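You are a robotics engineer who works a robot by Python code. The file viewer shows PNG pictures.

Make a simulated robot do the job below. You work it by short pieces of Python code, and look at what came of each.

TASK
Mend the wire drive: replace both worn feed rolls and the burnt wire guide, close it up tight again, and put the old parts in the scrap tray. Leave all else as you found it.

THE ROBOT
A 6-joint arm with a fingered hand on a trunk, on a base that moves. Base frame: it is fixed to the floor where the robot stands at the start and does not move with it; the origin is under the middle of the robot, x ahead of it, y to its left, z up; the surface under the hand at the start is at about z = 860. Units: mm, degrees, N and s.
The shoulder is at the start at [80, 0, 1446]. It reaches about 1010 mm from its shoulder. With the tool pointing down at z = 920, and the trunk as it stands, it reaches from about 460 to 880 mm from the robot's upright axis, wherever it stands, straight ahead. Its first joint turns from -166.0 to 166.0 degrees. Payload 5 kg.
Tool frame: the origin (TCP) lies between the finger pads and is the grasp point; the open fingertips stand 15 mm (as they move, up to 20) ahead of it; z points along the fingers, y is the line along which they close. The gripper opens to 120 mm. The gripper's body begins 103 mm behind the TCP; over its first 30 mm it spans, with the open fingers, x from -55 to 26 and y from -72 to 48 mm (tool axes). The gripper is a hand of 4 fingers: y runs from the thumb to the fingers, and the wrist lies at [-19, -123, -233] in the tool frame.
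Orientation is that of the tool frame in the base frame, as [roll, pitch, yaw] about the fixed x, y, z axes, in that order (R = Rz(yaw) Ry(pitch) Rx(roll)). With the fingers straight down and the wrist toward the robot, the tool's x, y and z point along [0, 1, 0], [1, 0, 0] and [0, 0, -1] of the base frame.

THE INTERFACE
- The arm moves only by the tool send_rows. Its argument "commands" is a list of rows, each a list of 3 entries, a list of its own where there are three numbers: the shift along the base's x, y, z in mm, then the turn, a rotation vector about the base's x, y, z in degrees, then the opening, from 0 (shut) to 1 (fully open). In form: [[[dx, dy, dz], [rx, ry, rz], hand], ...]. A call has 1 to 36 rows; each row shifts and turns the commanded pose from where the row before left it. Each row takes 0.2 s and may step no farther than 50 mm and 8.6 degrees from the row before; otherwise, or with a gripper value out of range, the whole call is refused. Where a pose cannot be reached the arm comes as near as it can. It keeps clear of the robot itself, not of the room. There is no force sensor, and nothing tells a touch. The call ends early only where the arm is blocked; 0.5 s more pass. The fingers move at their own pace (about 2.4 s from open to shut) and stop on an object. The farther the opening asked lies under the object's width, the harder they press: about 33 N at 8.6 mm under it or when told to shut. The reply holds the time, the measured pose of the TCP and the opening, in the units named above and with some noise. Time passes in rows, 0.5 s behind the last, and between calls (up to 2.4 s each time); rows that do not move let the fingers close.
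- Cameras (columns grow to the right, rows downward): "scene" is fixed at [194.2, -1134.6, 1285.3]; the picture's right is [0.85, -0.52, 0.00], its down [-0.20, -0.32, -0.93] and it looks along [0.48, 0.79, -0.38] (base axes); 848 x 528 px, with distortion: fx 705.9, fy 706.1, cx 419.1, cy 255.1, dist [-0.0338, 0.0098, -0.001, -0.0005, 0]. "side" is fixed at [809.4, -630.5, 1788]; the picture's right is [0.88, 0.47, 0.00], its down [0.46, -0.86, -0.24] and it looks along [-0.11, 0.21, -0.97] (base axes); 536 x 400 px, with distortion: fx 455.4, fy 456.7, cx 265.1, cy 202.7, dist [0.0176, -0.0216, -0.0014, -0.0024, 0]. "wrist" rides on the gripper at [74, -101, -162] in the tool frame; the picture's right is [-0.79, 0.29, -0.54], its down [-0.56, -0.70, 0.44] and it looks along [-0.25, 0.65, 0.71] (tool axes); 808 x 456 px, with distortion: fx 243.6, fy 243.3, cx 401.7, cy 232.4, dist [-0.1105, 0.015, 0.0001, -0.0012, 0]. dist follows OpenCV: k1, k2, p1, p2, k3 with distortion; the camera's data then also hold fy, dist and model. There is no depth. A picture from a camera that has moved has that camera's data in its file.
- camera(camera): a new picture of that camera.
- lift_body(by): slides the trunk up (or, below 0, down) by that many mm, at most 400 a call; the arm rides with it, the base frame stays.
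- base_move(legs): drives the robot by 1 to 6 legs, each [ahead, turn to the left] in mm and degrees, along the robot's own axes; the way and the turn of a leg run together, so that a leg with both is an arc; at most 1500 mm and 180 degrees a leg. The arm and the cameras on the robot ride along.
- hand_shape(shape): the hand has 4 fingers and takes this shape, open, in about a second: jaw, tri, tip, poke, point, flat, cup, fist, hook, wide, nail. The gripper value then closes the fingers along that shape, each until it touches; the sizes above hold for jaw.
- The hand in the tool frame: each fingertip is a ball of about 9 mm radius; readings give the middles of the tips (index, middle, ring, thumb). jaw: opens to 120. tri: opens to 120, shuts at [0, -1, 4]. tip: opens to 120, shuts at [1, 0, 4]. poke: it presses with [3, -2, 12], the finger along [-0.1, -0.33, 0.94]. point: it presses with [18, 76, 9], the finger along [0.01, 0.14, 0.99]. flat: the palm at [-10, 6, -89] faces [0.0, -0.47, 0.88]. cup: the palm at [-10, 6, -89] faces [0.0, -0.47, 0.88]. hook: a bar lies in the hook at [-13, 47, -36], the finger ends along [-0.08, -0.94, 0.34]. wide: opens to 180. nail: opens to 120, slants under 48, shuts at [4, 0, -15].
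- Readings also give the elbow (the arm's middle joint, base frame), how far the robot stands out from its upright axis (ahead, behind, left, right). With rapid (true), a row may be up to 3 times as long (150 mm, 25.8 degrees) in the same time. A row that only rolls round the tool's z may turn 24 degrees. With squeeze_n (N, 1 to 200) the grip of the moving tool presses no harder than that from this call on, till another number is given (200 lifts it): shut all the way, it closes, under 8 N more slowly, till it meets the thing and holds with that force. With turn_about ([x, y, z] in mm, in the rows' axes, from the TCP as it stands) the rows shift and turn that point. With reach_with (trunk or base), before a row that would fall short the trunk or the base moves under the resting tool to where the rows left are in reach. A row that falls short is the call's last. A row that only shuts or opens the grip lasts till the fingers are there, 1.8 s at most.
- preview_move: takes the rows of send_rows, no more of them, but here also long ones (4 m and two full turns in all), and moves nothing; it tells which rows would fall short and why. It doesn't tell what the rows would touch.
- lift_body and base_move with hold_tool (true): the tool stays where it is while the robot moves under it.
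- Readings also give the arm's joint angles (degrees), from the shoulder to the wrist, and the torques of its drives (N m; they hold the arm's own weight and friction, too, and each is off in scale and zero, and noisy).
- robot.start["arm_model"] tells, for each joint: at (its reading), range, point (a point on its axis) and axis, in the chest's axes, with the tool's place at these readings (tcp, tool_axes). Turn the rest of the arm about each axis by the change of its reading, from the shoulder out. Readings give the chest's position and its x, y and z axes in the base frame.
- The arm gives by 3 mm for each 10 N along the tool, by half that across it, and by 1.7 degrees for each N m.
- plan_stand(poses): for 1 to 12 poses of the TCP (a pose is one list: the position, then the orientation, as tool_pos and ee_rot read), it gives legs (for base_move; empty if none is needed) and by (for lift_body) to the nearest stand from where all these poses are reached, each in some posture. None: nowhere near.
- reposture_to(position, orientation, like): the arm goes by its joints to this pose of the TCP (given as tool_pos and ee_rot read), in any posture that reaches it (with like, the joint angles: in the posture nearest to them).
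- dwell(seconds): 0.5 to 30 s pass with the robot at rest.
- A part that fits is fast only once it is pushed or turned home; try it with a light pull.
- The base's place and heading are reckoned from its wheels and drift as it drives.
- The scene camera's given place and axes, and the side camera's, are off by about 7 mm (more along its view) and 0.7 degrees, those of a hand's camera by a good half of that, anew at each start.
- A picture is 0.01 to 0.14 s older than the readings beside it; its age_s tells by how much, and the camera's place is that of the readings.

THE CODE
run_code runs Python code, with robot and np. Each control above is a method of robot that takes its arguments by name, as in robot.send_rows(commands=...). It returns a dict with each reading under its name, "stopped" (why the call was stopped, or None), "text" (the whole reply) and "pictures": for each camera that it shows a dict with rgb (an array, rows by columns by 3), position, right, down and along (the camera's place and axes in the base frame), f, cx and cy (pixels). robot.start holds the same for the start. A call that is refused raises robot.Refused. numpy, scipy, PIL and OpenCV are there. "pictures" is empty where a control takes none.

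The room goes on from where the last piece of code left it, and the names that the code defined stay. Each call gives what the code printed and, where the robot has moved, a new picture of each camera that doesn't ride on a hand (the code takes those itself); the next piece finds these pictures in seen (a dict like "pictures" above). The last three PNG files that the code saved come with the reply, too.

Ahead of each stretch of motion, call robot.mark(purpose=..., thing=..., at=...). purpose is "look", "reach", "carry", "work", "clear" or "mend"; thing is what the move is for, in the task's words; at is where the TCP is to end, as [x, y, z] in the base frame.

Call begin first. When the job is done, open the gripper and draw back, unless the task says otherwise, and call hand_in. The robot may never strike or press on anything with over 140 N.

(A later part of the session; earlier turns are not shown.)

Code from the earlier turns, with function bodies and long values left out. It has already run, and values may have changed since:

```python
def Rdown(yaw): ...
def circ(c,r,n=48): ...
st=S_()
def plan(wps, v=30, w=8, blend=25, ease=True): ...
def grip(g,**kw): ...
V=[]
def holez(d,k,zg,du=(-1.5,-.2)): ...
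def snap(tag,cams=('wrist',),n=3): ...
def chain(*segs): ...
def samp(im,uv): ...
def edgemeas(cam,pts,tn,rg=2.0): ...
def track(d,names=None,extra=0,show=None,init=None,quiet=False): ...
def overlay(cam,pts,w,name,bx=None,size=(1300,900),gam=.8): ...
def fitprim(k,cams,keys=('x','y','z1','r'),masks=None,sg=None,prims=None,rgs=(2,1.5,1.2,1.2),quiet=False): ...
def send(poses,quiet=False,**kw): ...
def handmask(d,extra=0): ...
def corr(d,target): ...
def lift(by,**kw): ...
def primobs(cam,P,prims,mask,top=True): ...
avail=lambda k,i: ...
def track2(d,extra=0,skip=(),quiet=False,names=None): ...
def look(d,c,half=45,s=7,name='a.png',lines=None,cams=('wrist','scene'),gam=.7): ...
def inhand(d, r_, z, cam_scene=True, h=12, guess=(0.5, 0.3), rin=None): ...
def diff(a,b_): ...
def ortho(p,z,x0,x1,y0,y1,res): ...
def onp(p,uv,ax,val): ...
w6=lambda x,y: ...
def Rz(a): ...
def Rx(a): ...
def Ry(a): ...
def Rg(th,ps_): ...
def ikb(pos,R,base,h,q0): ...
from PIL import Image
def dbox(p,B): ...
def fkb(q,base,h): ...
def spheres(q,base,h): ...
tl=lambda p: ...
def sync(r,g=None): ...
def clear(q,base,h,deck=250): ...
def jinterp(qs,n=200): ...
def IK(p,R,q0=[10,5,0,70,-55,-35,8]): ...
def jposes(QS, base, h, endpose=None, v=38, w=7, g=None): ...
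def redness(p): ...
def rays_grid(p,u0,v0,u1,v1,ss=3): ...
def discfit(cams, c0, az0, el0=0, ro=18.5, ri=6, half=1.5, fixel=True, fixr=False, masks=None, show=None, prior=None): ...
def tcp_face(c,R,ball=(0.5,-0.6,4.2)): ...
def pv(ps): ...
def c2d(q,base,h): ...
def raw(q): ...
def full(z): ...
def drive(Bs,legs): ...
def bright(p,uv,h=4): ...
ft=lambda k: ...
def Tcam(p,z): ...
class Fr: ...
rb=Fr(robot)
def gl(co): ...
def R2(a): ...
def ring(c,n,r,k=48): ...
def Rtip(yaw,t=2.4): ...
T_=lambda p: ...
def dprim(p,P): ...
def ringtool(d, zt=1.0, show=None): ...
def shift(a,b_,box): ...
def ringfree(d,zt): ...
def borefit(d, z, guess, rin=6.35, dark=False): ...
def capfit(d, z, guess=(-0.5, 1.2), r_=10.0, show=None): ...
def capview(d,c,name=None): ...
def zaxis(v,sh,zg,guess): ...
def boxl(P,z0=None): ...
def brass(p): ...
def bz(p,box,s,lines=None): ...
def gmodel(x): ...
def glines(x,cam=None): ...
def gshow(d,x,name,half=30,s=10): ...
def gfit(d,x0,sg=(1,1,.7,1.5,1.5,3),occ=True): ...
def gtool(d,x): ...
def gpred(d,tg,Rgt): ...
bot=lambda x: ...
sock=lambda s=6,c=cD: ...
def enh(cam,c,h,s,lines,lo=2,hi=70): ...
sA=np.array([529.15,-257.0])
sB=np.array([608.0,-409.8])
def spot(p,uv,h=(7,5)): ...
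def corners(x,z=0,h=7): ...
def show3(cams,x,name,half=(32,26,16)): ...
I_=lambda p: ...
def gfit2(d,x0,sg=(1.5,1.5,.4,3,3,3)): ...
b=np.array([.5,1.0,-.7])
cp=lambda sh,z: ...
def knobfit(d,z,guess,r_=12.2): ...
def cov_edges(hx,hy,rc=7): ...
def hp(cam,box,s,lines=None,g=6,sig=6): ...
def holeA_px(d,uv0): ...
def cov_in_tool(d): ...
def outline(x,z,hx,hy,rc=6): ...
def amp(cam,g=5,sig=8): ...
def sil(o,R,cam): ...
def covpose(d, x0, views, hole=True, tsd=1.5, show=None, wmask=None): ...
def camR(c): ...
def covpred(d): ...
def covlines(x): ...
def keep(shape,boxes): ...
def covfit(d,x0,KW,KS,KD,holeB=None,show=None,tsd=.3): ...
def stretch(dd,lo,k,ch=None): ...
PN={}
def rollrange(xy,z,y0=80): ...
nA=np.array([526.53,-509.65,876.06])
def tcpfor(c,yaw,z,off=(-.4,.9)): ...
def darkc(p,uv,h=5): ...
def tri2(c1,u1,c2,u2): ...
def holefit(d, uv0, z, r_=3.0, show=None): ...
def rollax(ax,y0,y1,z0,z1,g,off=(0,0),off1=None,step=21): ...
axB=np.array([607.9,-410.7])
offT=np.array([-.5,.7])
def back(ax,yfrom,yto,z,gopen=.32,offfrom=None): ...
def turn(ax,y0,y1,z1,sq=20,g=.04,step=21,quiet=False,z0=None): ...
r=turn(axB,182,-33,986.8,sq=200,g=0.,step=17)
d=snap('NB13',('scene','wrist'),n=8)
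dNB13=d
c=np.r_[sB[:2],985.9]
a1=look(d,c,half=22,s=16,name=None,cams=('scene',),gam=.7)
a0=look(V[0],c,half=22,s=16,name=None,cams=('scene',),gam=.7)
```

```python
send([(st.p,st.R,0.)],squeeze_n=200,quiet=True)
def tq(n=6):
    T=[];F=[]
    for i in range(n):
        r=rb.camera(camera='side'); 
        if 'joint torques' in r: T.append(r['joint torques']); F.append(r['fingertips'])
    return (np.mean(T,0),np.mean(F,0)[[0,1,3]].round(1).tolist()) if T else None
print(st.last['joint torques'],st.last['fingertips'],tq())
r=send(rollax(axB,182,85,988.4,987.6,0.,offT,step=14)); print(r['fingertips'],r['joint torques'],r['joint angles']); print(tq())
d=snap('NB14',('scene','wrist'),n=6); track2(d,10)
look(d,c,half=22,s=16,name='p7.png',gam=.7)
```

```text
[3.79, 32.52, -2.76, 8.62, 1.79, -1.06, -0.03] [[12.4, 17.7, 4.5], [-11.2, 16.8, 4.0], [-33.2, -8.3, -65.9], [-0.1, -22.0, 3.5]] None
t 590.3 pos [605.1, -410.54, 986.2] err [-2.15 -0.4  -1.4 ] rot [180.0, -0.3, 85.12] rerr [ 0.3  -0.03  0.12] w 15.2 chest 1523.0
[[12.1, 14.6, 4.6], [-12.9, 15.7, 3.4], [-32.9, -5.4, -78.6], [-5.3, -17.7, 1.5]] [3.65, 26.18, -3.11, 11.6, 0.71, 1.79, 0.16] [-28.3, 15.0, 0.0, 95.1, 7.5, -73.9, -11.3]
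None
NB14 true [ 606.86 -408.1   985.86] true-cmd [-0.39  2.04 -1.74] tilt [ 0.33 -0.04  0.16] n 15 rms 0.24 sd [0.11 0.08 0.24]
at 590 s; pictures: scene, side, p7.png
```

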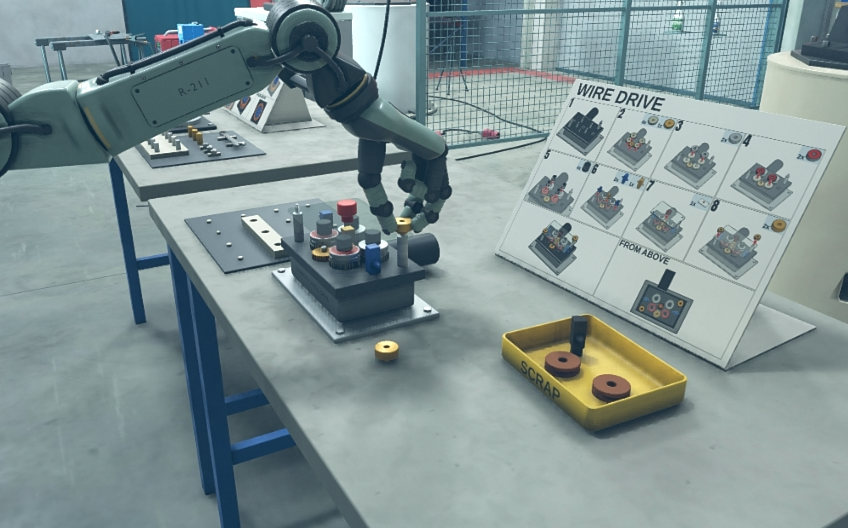

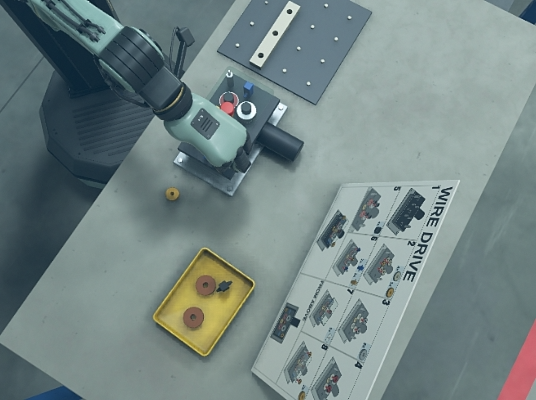

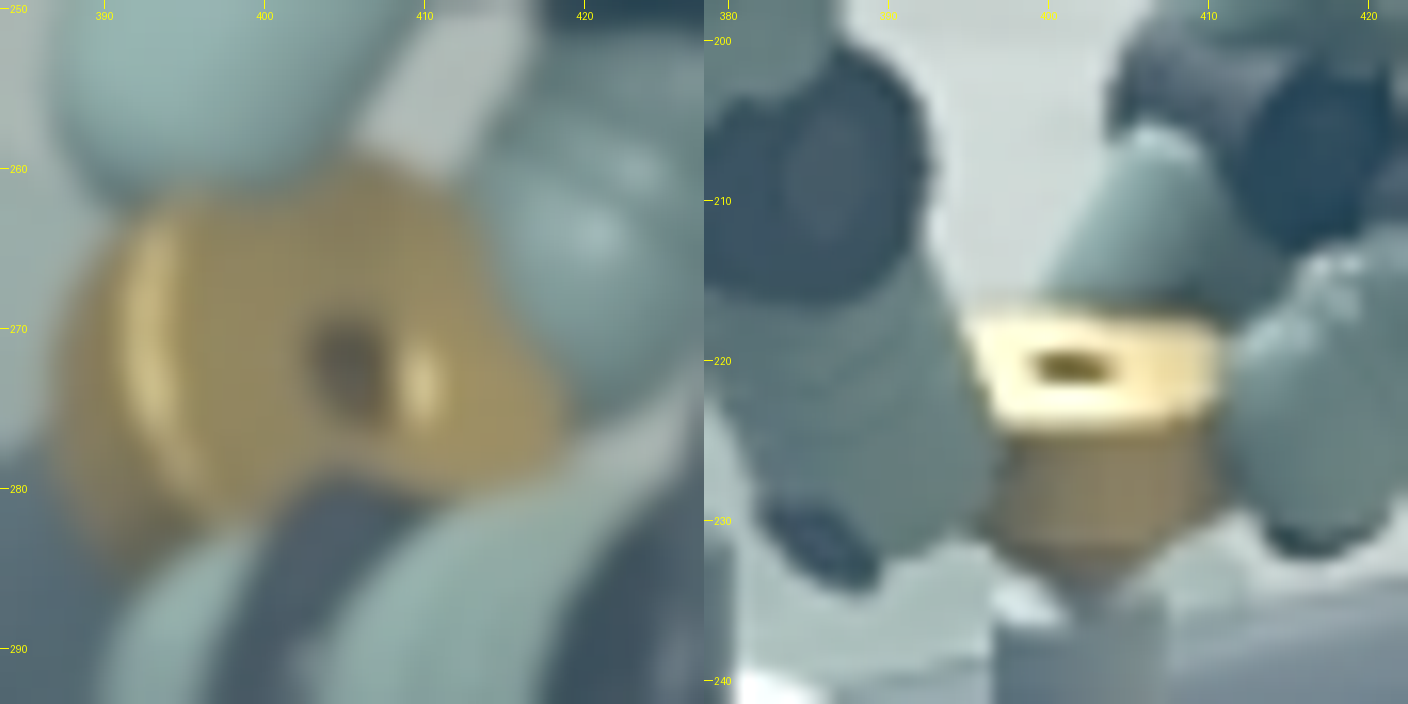

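```python
rb.mark(purpose='clear',thing='cover nut',at=[607.,-410.,1015.])
grip(.34,quiet=True); print(st.last['fingertips'])
d=snap('NB15',('scene','wrist'),n=8); track2(d,10); print('top',holez(d,'nutB',986.0))
a1=look(d,c,half=22,s=16,name=None,cams=('scene',),gam=.7); a0=look(dNB13,c,half=22,s=16,name=None,cams=('scene',),gam=.7)
Image.fromarray(np.hstack([a0,a1])).save('p7.png')
for dd in (V[0],dNB13,d): print(dd['scene']['rgb'][214:236,401,0])
```

```text
[[10.5, 29.8, 5.0], [-12.7, 30.3, 4.7], [-32.8, -7.8, -66.4], [-0.2, -31.2, 4.6]]
NB15 true [ 608.51 -408.72  986.29] true-cmd [ 1.26  1.42 -1.31] tilt [ 0.22 -0.1  -0.25] n 15 rms 0.22 sd [0.12 0.08 0.24]
top 985.6009714460623
[190 189 191 235 255 241 107 161 255 255 201 116 100 102 102 103 104 103  88  70  71  90]
[ 51  47  86 209 255 218  79 103 255 253 144  80  85  86  86  86  87  87  77  64  61  67]
[191 188 191 231 255 249  98 107 255 255 181 101  94  96  96  96  97  98  73  64  59  76]
at 592 s; pictures: scene, side, p7.png
```

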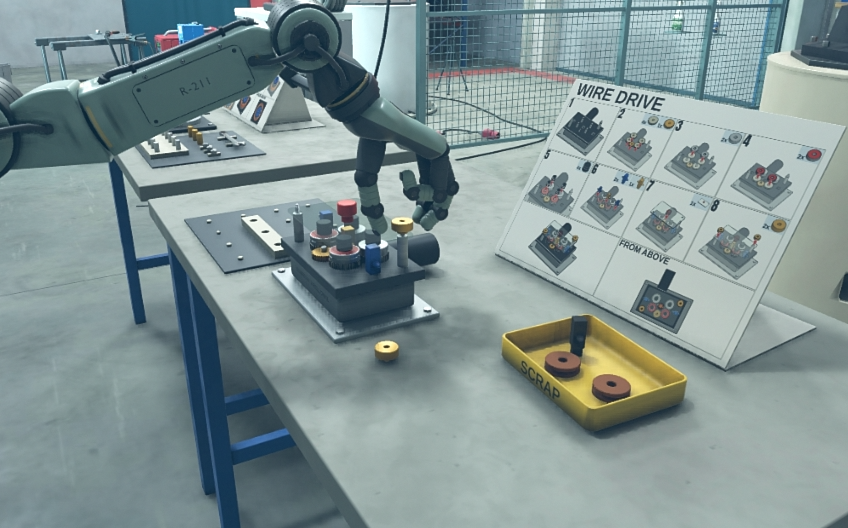

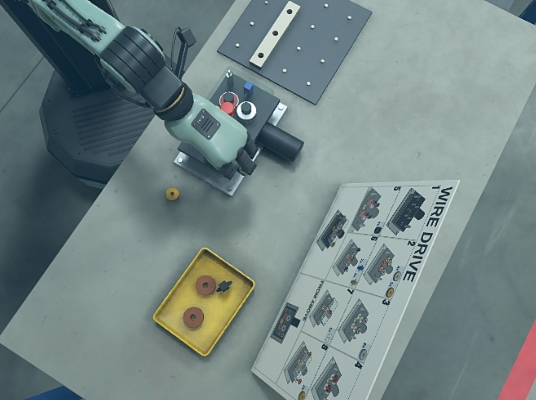

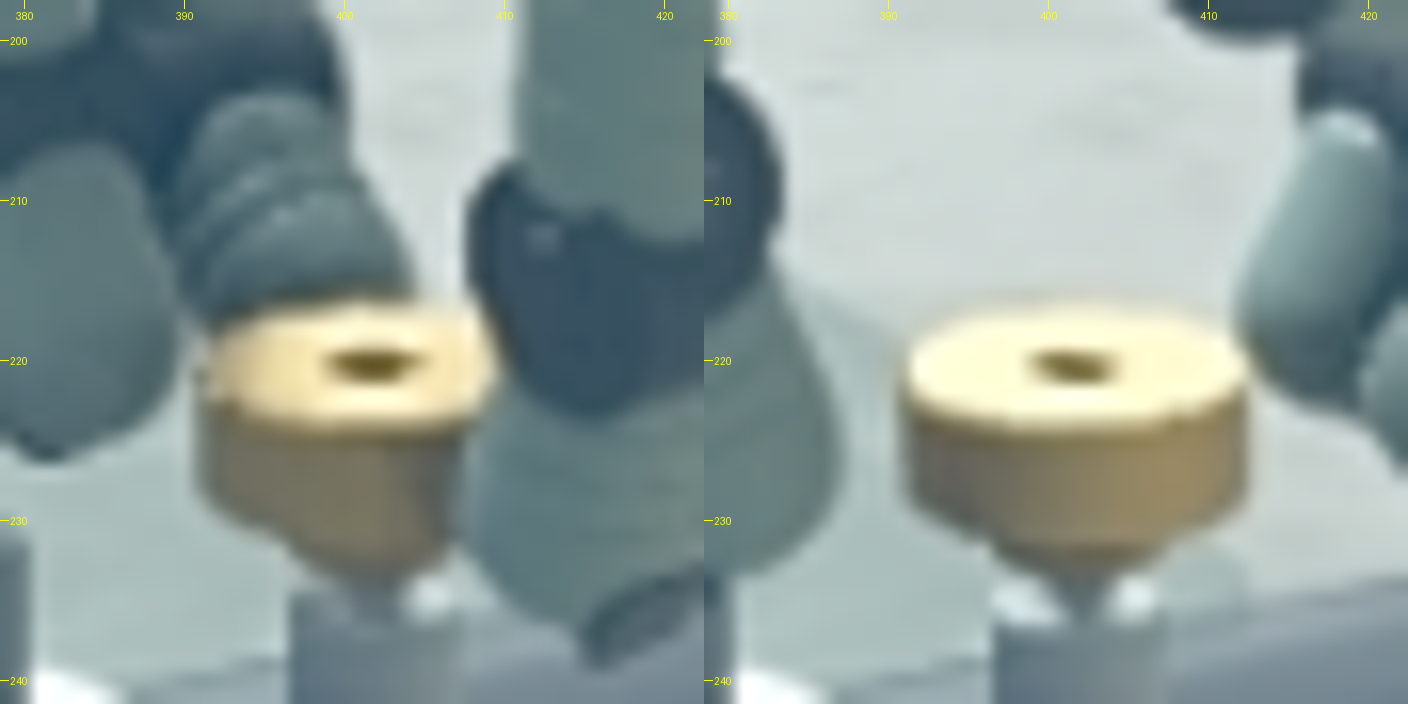

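```python
rb.mark(purpose='reach',thing='cover nut',at=[525.5,-509.3,876.5])
h=tcpfor(nA,85,897,offT)-b
ps=plan([(st.p+[0,0,28],None,None),([545,-492,1010],Rdown(85),None),([h[0],h[1],975],None,None),(h,None,None)],v=32,blend=18)
for p,R,g in ps: print(p.round(0),end=' ')
t=pv(ps); print(t[:100])
if t.startswith('every'):
    send(ps)
    d=snap('NA0',('wrist','scene','side'),n=4); track2(d,10)
    PN['t']=dict(PN['pA'],c=PN['pA']['c'].copy()); fitprim('t',[d['cam']],('x','y'),masks=[handmask(d,10)],prims={'t':PN['t']})
    look(d,nA,half=50,s=7,name='p7.png',lines=[circ(nA,13.7)],gam=.8)
```

```text
[ 607. -411. 1004.] [ 595. -427. 1014.] [ 576. -452. 1013.] [ 556. -477. 1011.] [ 539. -497. 1000.] [ 527. -508.  974.] [ 525. -510.  943.] [ 525. -510.  912.] [ 525. -510.  898.] every row is in reach
fingertips at the last pose, as now bent (base frame): [[563.0, -489.0, 891.0]
t 594.0 pos [525.3, -510.25, 897.5] err [-0.08 -0.16 -0.2 ] rot [-179.9, 0.1, 84.82] rerr [-0.09  0.11 -0.18] w 41.3 chest 1523.0
NA0 true [ 527.04 -508.17  897.23] true-cmd [ 1.67  1.92 -0.47] tilt [-0.04  0.13 -0.19] n 6 rms 0.27 sd [0.35 0.16 0.28]
t {'x': 526.17, 'y': -509.19} d [-0.36  0.46] n [17]
at 594 s; pictures: scene, side, p7.png
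```

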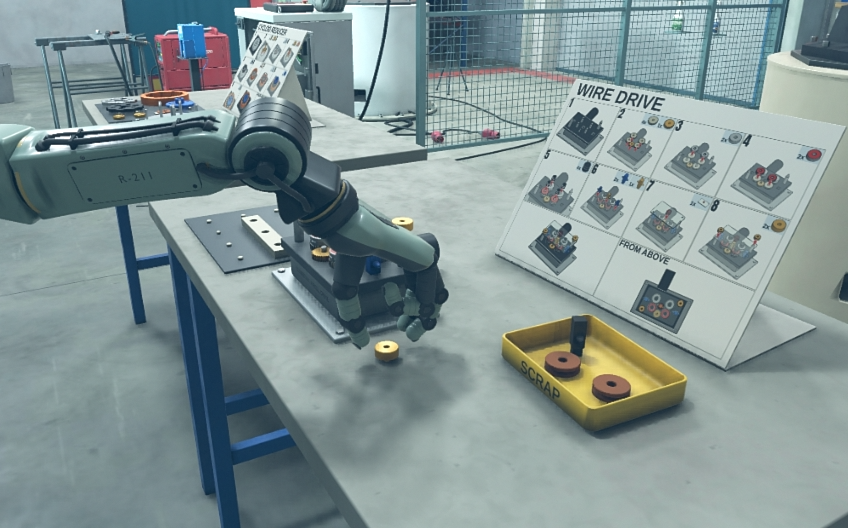

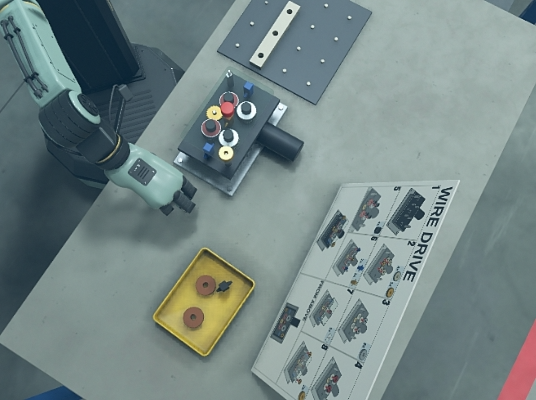

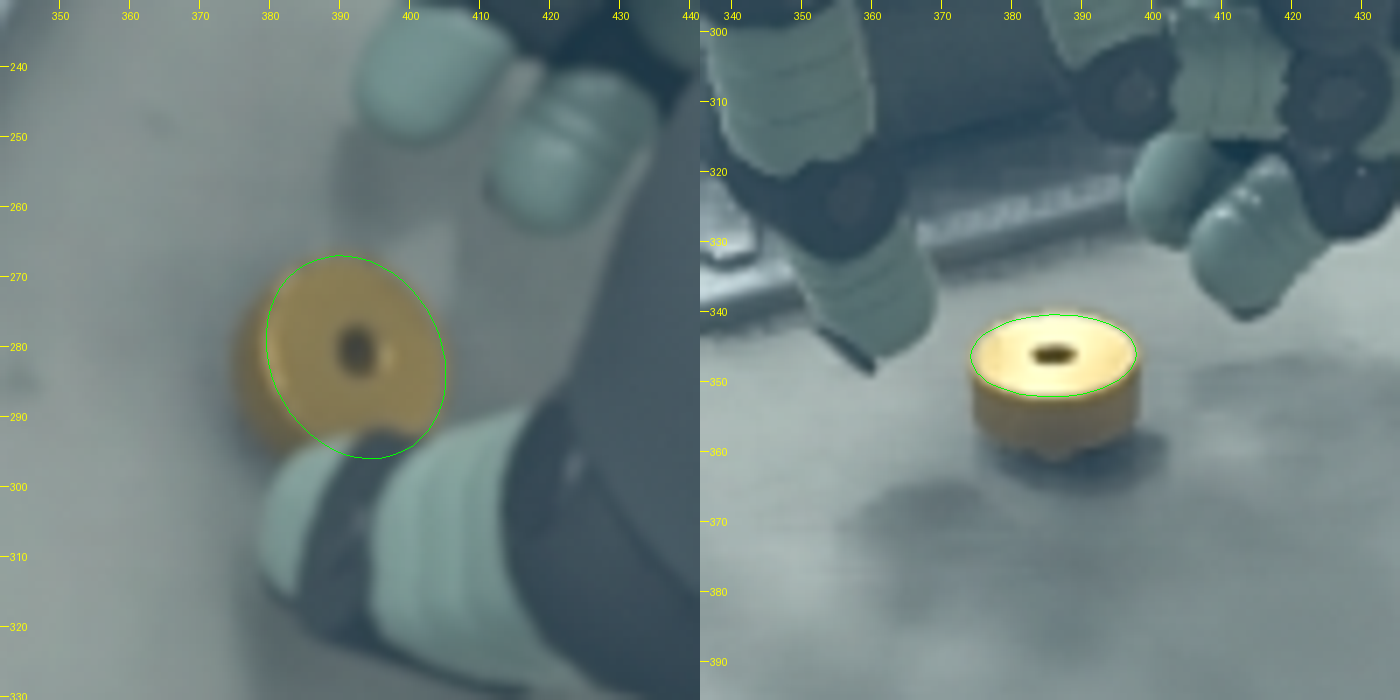

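```python
p=np.r_[st.p[:2]+[-.9,0],876.9]
send(chain(([(p,None,.32)],dict(v=9)),('g',0.04)),squeeze_n=20)
print(st.last['fingertips'])
d=snap('NA1',('wrist','scene'),n=4); track2(d,10)
look(d,nA,half=35,s=10,name='p7.png',lines=[circ(nA,13.7)],gam=.8)
```

```text
t 596.6 pos [523.98, -511.23, 875.2] err [-0.5  -1.14 -1.7 ] rot [180.0, 0.1, 84.82] rerr [-0.1   0.01 -0.18] w 17.1 chest 1523.0
[[12.1, 15.4, 5.6], [-10.9, 18.0, 4.8], [-32.4, -7.4, -73.2], [0.6, -19.1, 2.6]]
NA1 true [ 525.82 -508.67  875.41] true-cmd [ 1.34  1.42 -1.49] tilt [-0.07  0.02 -0.24] n 5 rms 0.26 sd [0.36 0.15 0.24]
at 597 s; pictures: scene, side, p7.png
```

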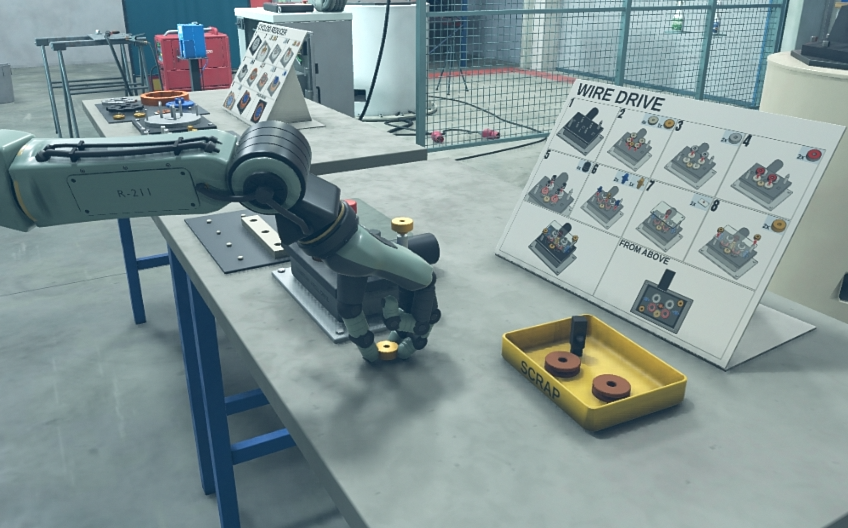

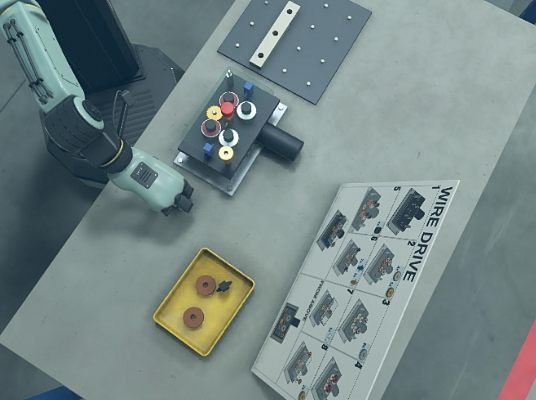

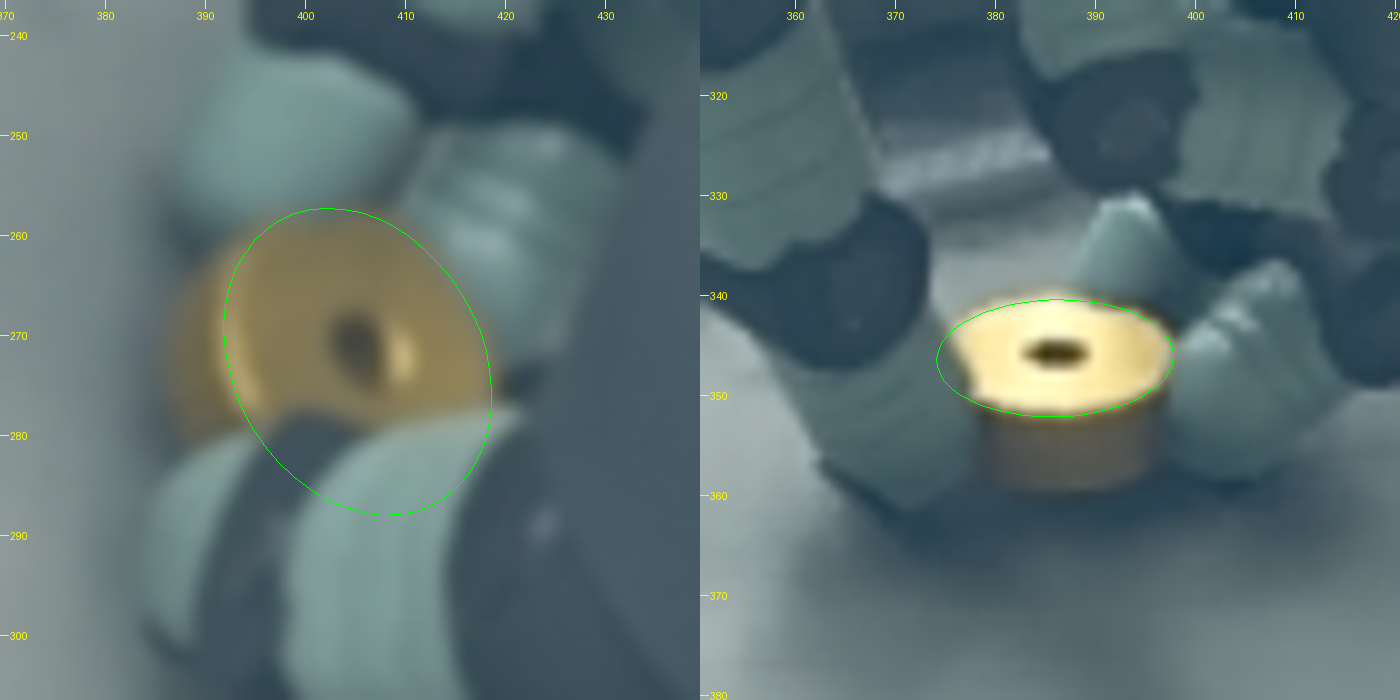

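```python
rb.mark(purpose='carry',thing='cover nut',at=[529.,-257.,990.])
offN=np.array([-1.2,1.2]); zN=0.
YA=180
h=tcpfor(sA,YA,999,offN)-np.array([0,1.,-1.3])
ps=chain(([(st.p+[0,0,14],None,None)],dict(v=9,ease=False)),([([524,-505,1000],Rdown(100),None),([524,-440,1020],Rdown(122),None),([h[0],h[1]-25,1020],Rdown(172),None),(h,Rdown(YA),None)],dict(v=30,blend=20)))
for p,R,g in ps: print(p.round(0),end=' ')
t=pv(ps); print(t[:300])
if t.startswith('every'):
    send(ps)
    d=snap('NA2',('wrist','scene','side'),n=6); track2(d,10); print(st.last['fingertips'],st.last['joint angles'])
    c_,r_,uw=holefit(d,(405,272.6),zN); print(c_,r_,uw)
    c=d['true']+d['trueR']@c_; print(c,c-np.r_[sA[:2],979.2+15])
    look(d,c,half=22,s=16,name='p7.png',lines=[circ(c,13.7),circ(c,3),circ(c-[0,0,10],13.7),circ(c-[0,0,15],6.5),circ(np.r_[sA[:2],967],7)],gam=.7); Image.fromarray(d['wrist']['rgb']).save('p8.png')
```

```text
[ 524. -510.  884.] [ 524. -510.  891.] [ 524. -509.  907.] [ 524. -508.  936.] [ 524. -507.  966.] [ 524. -503.  993.] [ 524. -486. 1006.] [ 524. -463. 1013.] [ 524. -439. 1019.] [ 525. -415. 1020.] [ 525. -391. 1020.] [ 526. -366. 1020.] [ 526. -342. 1020.] [ 527. -318. 1020.] [ 528. -293. 1019.] [ 528. -270. 1009.] [ 528. -259. 1000.] every row is in reach
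fingertips at the last pose, as now bent (base frame): [[519.0, -231.0, 994.0], [542.0, -229.0, 994.0], [565.0, -255.0, 1072.0], [532.0, -266.0, 996.0]]
t 600.4 pos [526.93, -260.24, 999.6] err [-1.02 -1.04 -0.7 ] rot [-180.0, 0.1, 179.92] rerr [-0.   -0.1  -0.08] w 16.6 chest 1520.7
NA2 true [ 529.07 -259.38  998.79] true-cmd [ 1.12 -0.18 -1.51] tilt [-0.06 -0.08 -0.06] n 9 rms 0.16 sd [0.19 0.11 0.33]
[[12.1, 15.4, 5.6], [-10.9, 18.0, 4.8], [-33.4, -4.8, -78.3], [0.6, -19.1, 2.6]] [-34.0, 23.1, 0.0, 85.5, 39.2, -111.0, -86.9]
[-1.9   2.29  0.  ] 3.436417929336785 [406.68 271.75]
[ 530.97 -257.09  998.79] [ 1.82 -0.09  4.59]
at 600 s; pictures: scene, side, p7.png, p8.png
```

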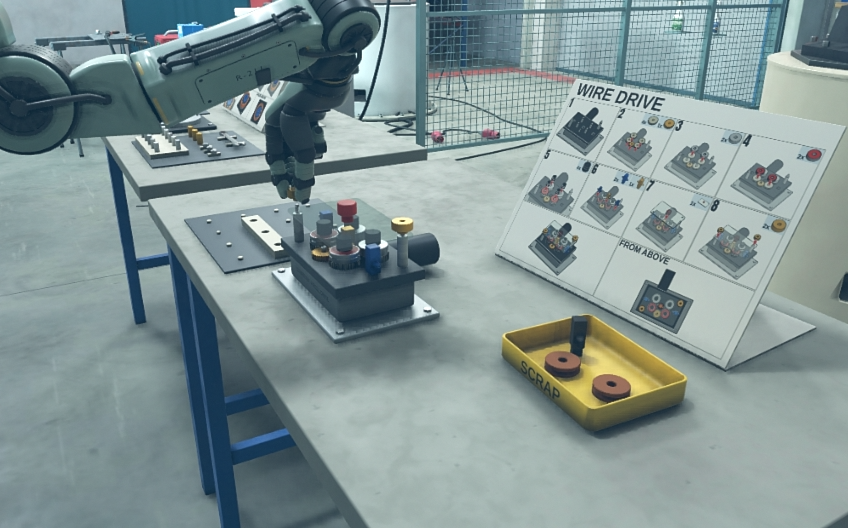

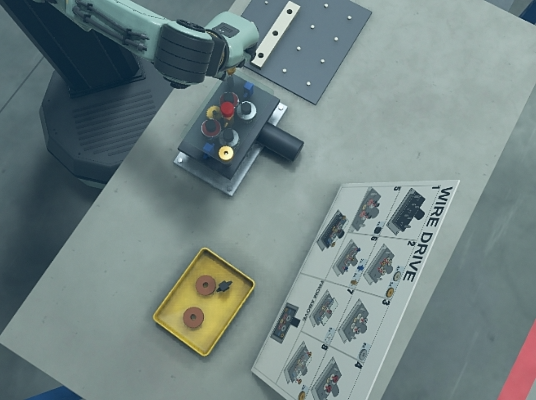

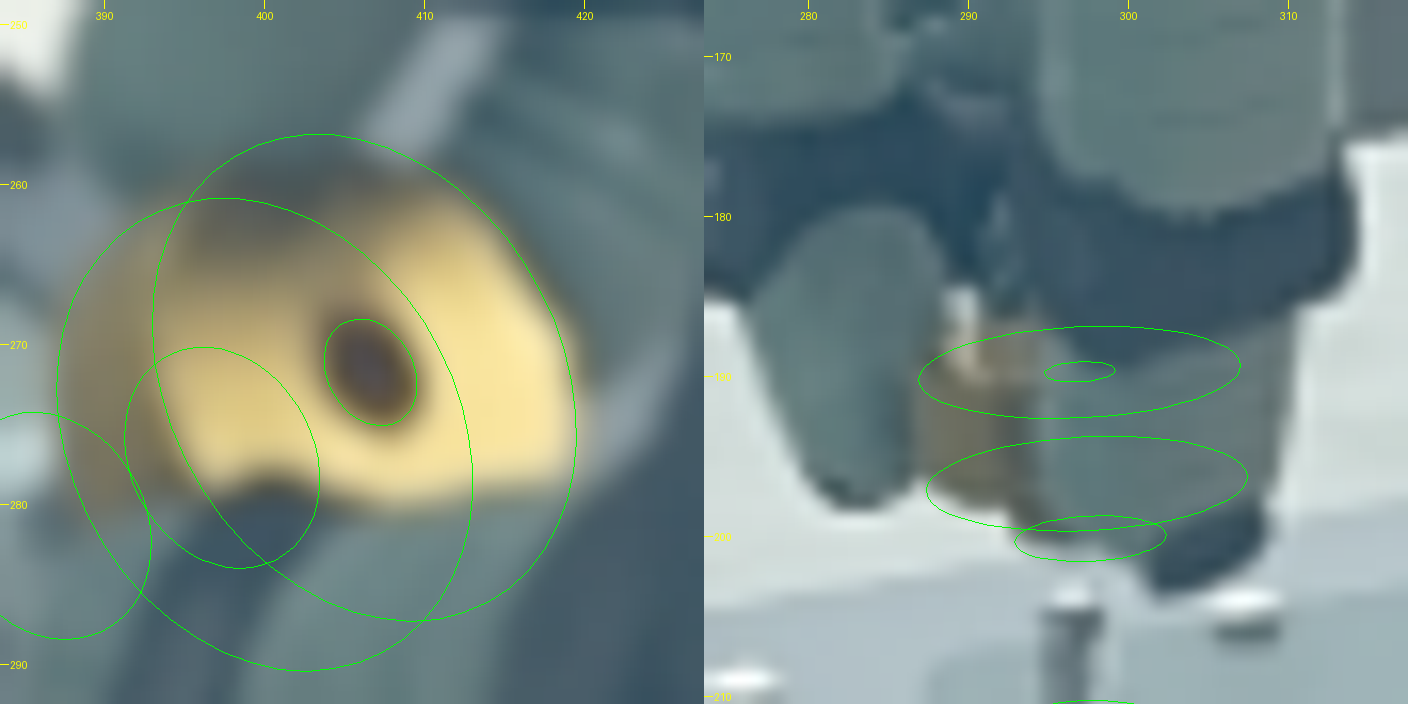

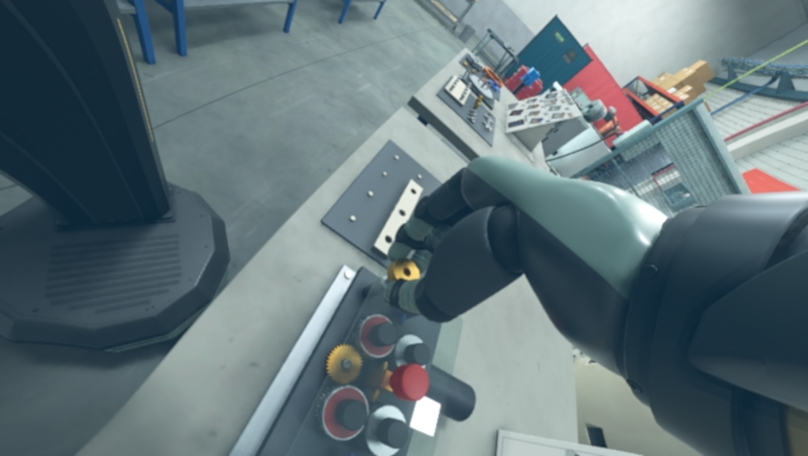

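```python
zN=-.8
p=st.p+[-1.1,.45,0]
send([(p+[0,0,z],st.R,st.g) for z in (-1.5,-3.5)])
d=snap('NA3',('wrist','scene'),n=6); track2(d,10)
c_,r_,uw=holefit(d,(406.6,271.8),zN); print(c_,r_,uw)
c=d['true']+d['trueR']@c_; print(c,c-np.r_[sA[:2],979.2+15])
look(d,c,half=22,s=16,name='p7.png',lines=[circ(c,13.7),circ(c,3),circ(c-[0,0,10],13.7),circ(c-[0,0,15],6.5),circ(np.r_[sA[:2],967],7)],gam=.7)
```

```text
t 601.1 pos [526.24, -259.42, 995.7] err [-0.61 -0.67 -1.1 ] rot [-180.0, 0.0, 179.72] rerr [-0.    0.   -0.28] w 16.6 chest 1520.7
NA3 true [ 527.74 -258.7   994.97] true-cmd [ 0.89  0.05 -1.83] tilt [ 0.05 -0.03 -0.25] n 10 rms 0.19 sd [0.2  0.1  0.33]
[-1.54  1.8  -0.8 ] 3.401753658077795 [406.71 271.7 ]
[ 529.29 -256.91  995.77] [0.14 0.09 1.57]
at 601 s; pictures: scene, side, p7.png
```

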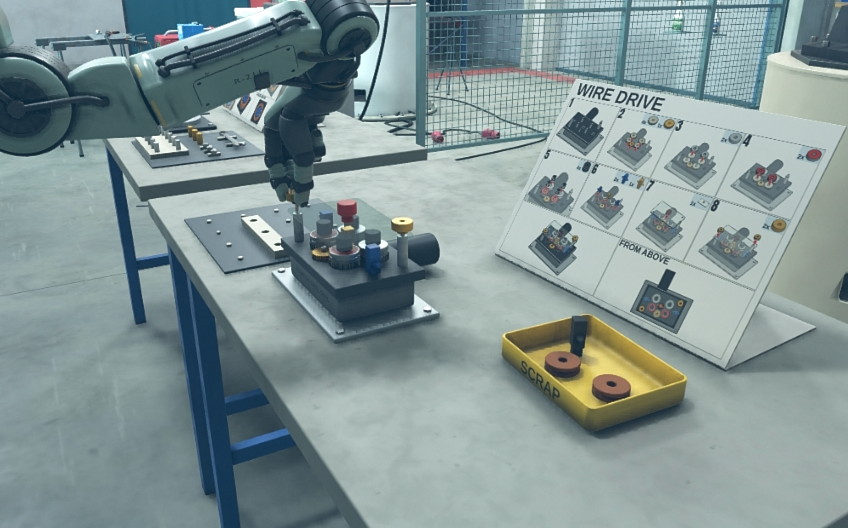

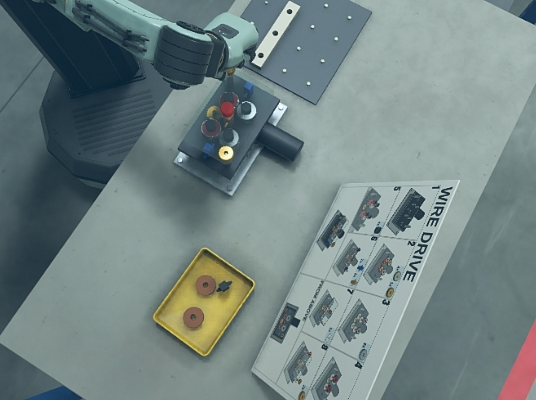

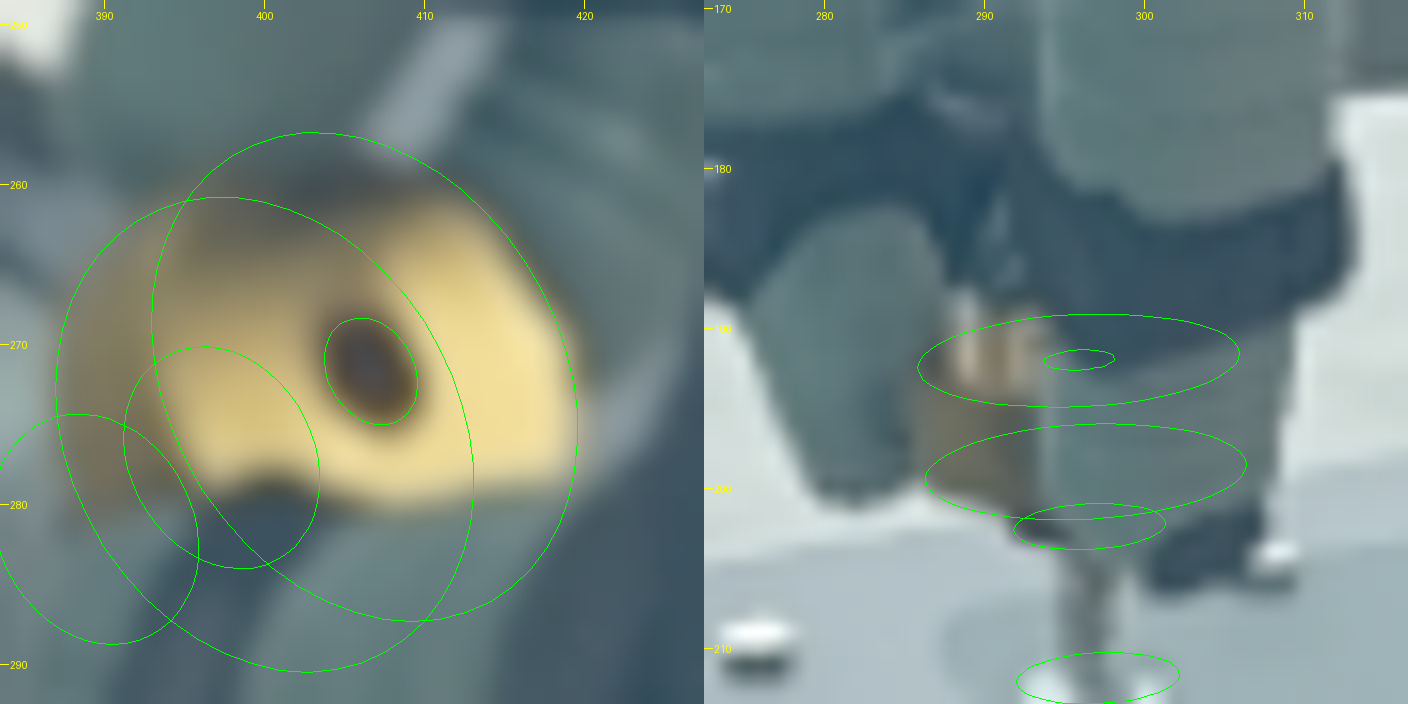

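```python
p=st.p+[.1,0,0]
send([(p+[0,0,z],st.R,st.g) for z in (-1.2,-2.6,-4,-5.4,-6.6)])
d=snap('NA4',('wrist','scene'),n=6); track2(d,10); print(st.last['fingertips'],st.last['joint angles'])
c_,r_,uw=holefit(d,(406.6,271.8),zN); print(c_,r_,uw)
c=d['true']+d['trueR']@c_; print(c,c-np.r_[sA[:2],979.2+15])
look(d,c,half=22,s=16,name='p7.png',lines=[circ(c,13.7),circ(c,3),circ(c-[0,0,10],13.7),circ(c-[0,0,15],6.5),circ(np.r_[sA[:2],967],7)],gam=.7)
```

```text
t 602.5 pos [526.47, -258.13, 989.6] err [-0.48  0.62 -0.6 ] rot [179.9, 0.0, 179.62] rerr [ 0.1  -0.   -0.38] w 16.4 chest 1520.7
NA4 true [ 528.21 -257.87  988.36] true-cmd [ 1.26  0.88 -1.84] tilt [ 0.12 -0.01 -0.32] n 9 rms 0.23 sd [0.2  0.11 0.37]
[[12.1, 15.4, 5.6], [-11.8, 18.4, 5.2], [-33.4, -4.8, -78.3], [0.6, -19.1, 2.6]] [-34.1, 22.6, 0.0, 84.4, 39.1, -109.6, -87.7]
[-1.62  1.48 -0.8 ] 3.4794978934660747 [406.68 272.04]
[ 529.84 -256.4   989.16] [ 0.69  0.6  -5.04]
at 603 s; pictures: scene, side, p7.png
```

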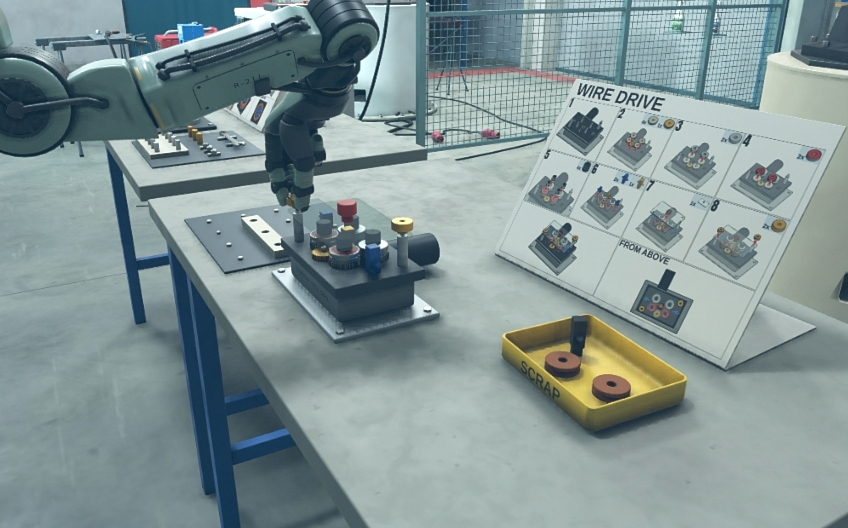

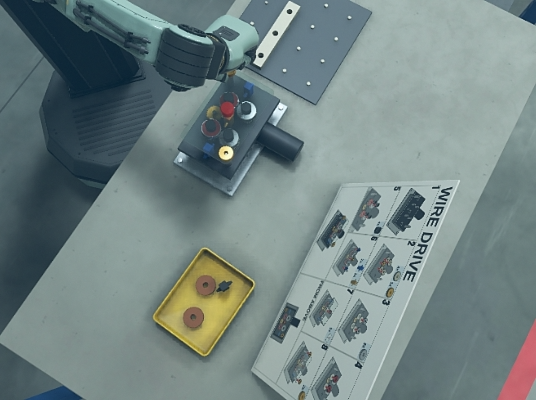

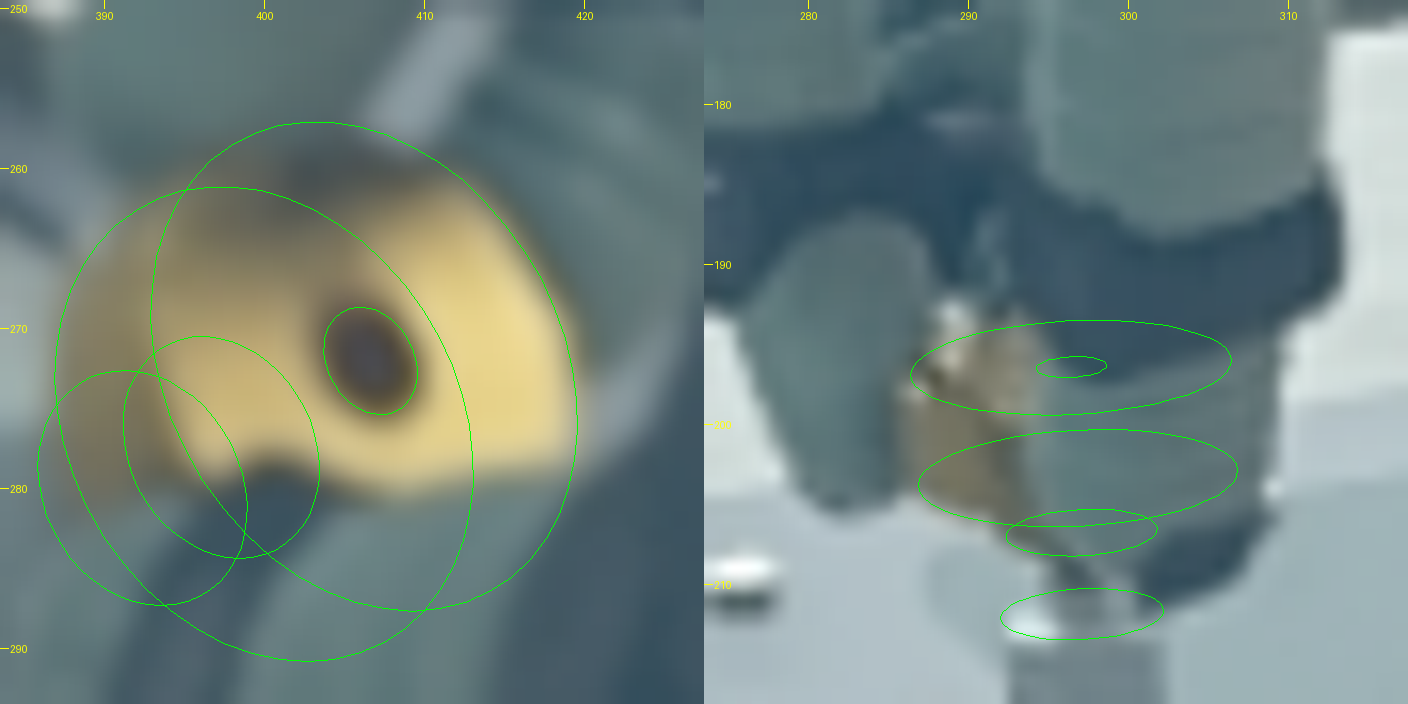

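```python
axA=np.array([528.4,-257.4]); offN=np.array([-1.6,1.4])
rb.mark(purpose='work',thing='cover nut',at=[529.,-257.,987.])
ps=[(tcpfor(axA,180,989.6,offN),Rdown(180),st.g)]+rollax(axA,180,5,989.6,988.2,st.g,offN)
t=pv(ps); print(t[:250])
if t.startswith('every'):
    r=send(ps); print(r['fingertips'],r['joint angles'],r['joint torques'])
    d=snap('NA5',('wrist','scene'),n=6); track2(d,10)
    c_,r_,uw=holefit(d,(406.6,271.8),zN); print(c_,r_,uw)
    c=d['true']+d['trueR']@c_; print(c,c-np.r_[sA[:2],979.2+15])
    look(d,c,half=22,s=16,name='p7.png',lines=[circ(c,13.7),circ(c,3),circ(c-[0,0,10],13.7),circ(c-[0,0,15],6.5),circ(np.r_[sA[:2],967],7)],gam=.7)
```

```text
every row is in reach
fingertips at the last pose, as now bent (base frame): [[547.0, -258.0, 981.0], [523.0, -263.0, 981.0], [500.0, -242.0, 1064.0], [532.0, -225.0, 983.0]]
t 605.5 pos [529.51, -256.18, 989.1] err [-0.36 -0.31  0.9 ] rot [179.6, -0.6, 4.62] rerr [-0.35 -0.63 -0.38] w 16.5 chest 1522.0
[[11.0, 15.5, 4.4], [-11.8, 18.4, 5.2], [-33.4, -4.8, -78.3], [-0.9, -19.0, 3.1]] [-62.4, 17.8, 0.0, 91.4, -40.0, -112.4, 88.4] [3.71, 23.39, -3.11, 8.78, -0.62, -0.12, 0.01]
NA5 true [ 530.63 -255.91  988.93] true-cmd [ 0.76 -0.05  0.73] tilt [-0.38 -0.63 -0.25] n 9 rms 0.18 sd [0.12 0.15 0.22]
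[-1.54  0.53 -0.8 ] 3.001891531785829 [406.29 272.9 ]
[ 529.13 -256.56  989.72] [-0.02  0.44 -4.48]
at 605 s; pictures: scene, side, p7.png
```

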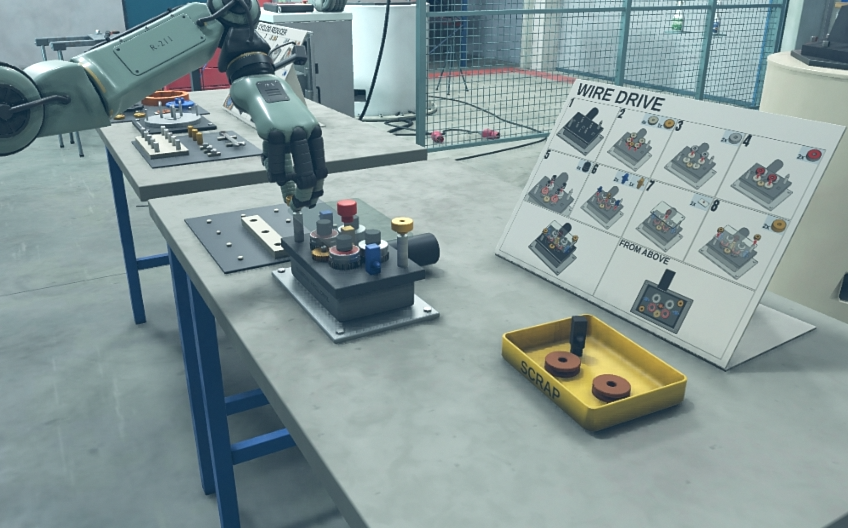

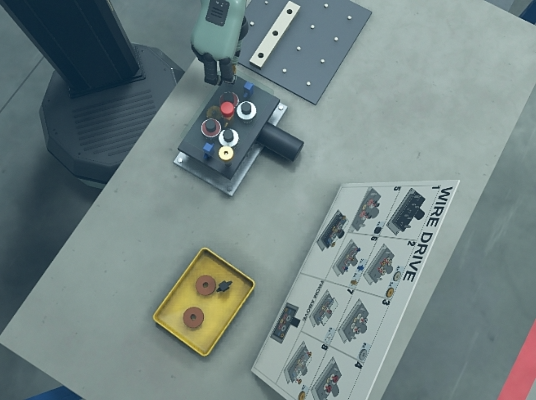

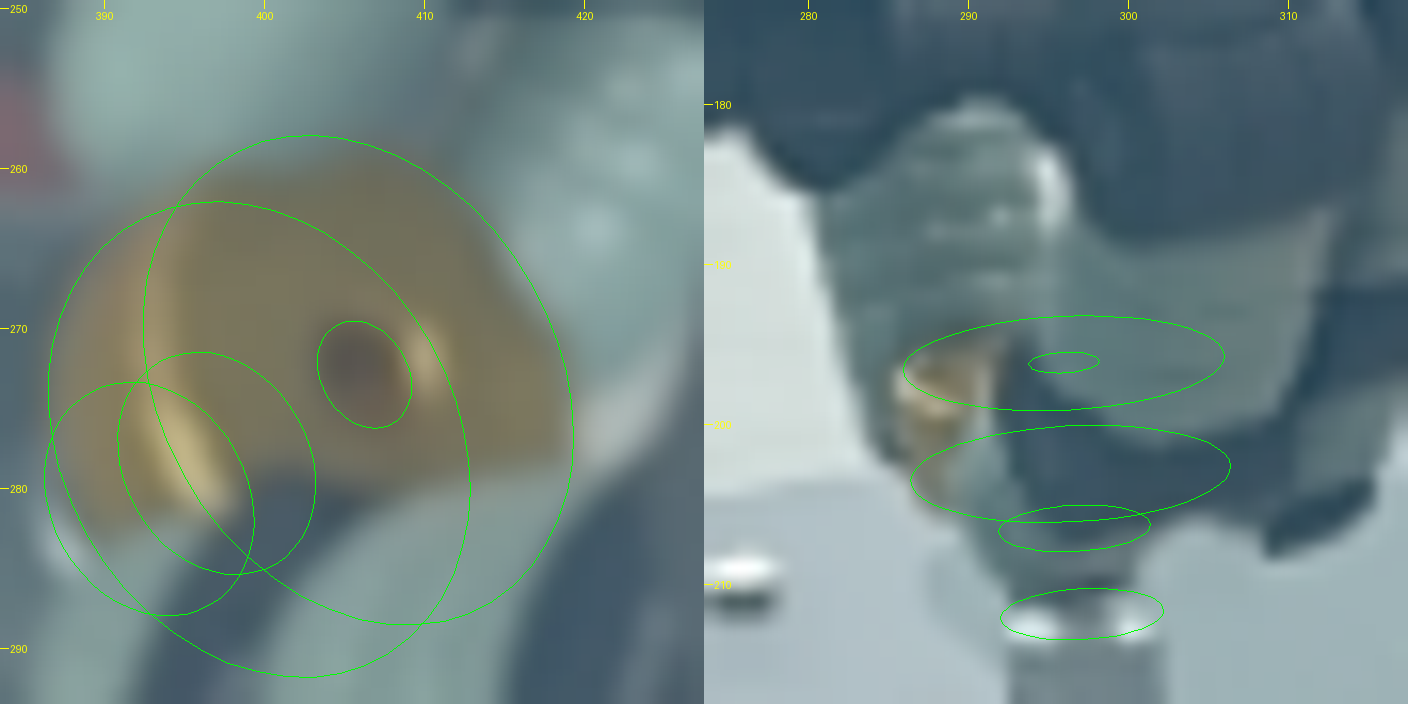

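```python
r=back(axA,5,188,990.6,offfrom=offN); print(r['stopped'],r['joint angles'])
d=snap('NA6',('wrist','scene'),n=6); track2(d,10)
hzA=lambda d,z:holez(d,'nutA',z,du=(-1.8,-.8))
print(hzA(d,989.3))
c=np.r_[sA[:2],989.3]
look(d,c,half=22,s=16,name='p7.png',lines=[circ(c,13.7),circ(c,3),circ(c-[0,0,10],13.7),circ(c-[0,0,15],6.5)],gam=.7)
```

```text
None [-35.1, 25.0, 0.0, 80.4, 38.4, -112.8, -94.7]
NA6 true [ 529.35 -256.62  987.66] true-cmd [ 1.35  1.55 -2.94] tilt [-0.   -0.16  0.01] n 9 rms 0.19 sd [0.18 0.11 0.35]
989.4716029863536
at 610 s; pictures: scene, side, p7.png
```

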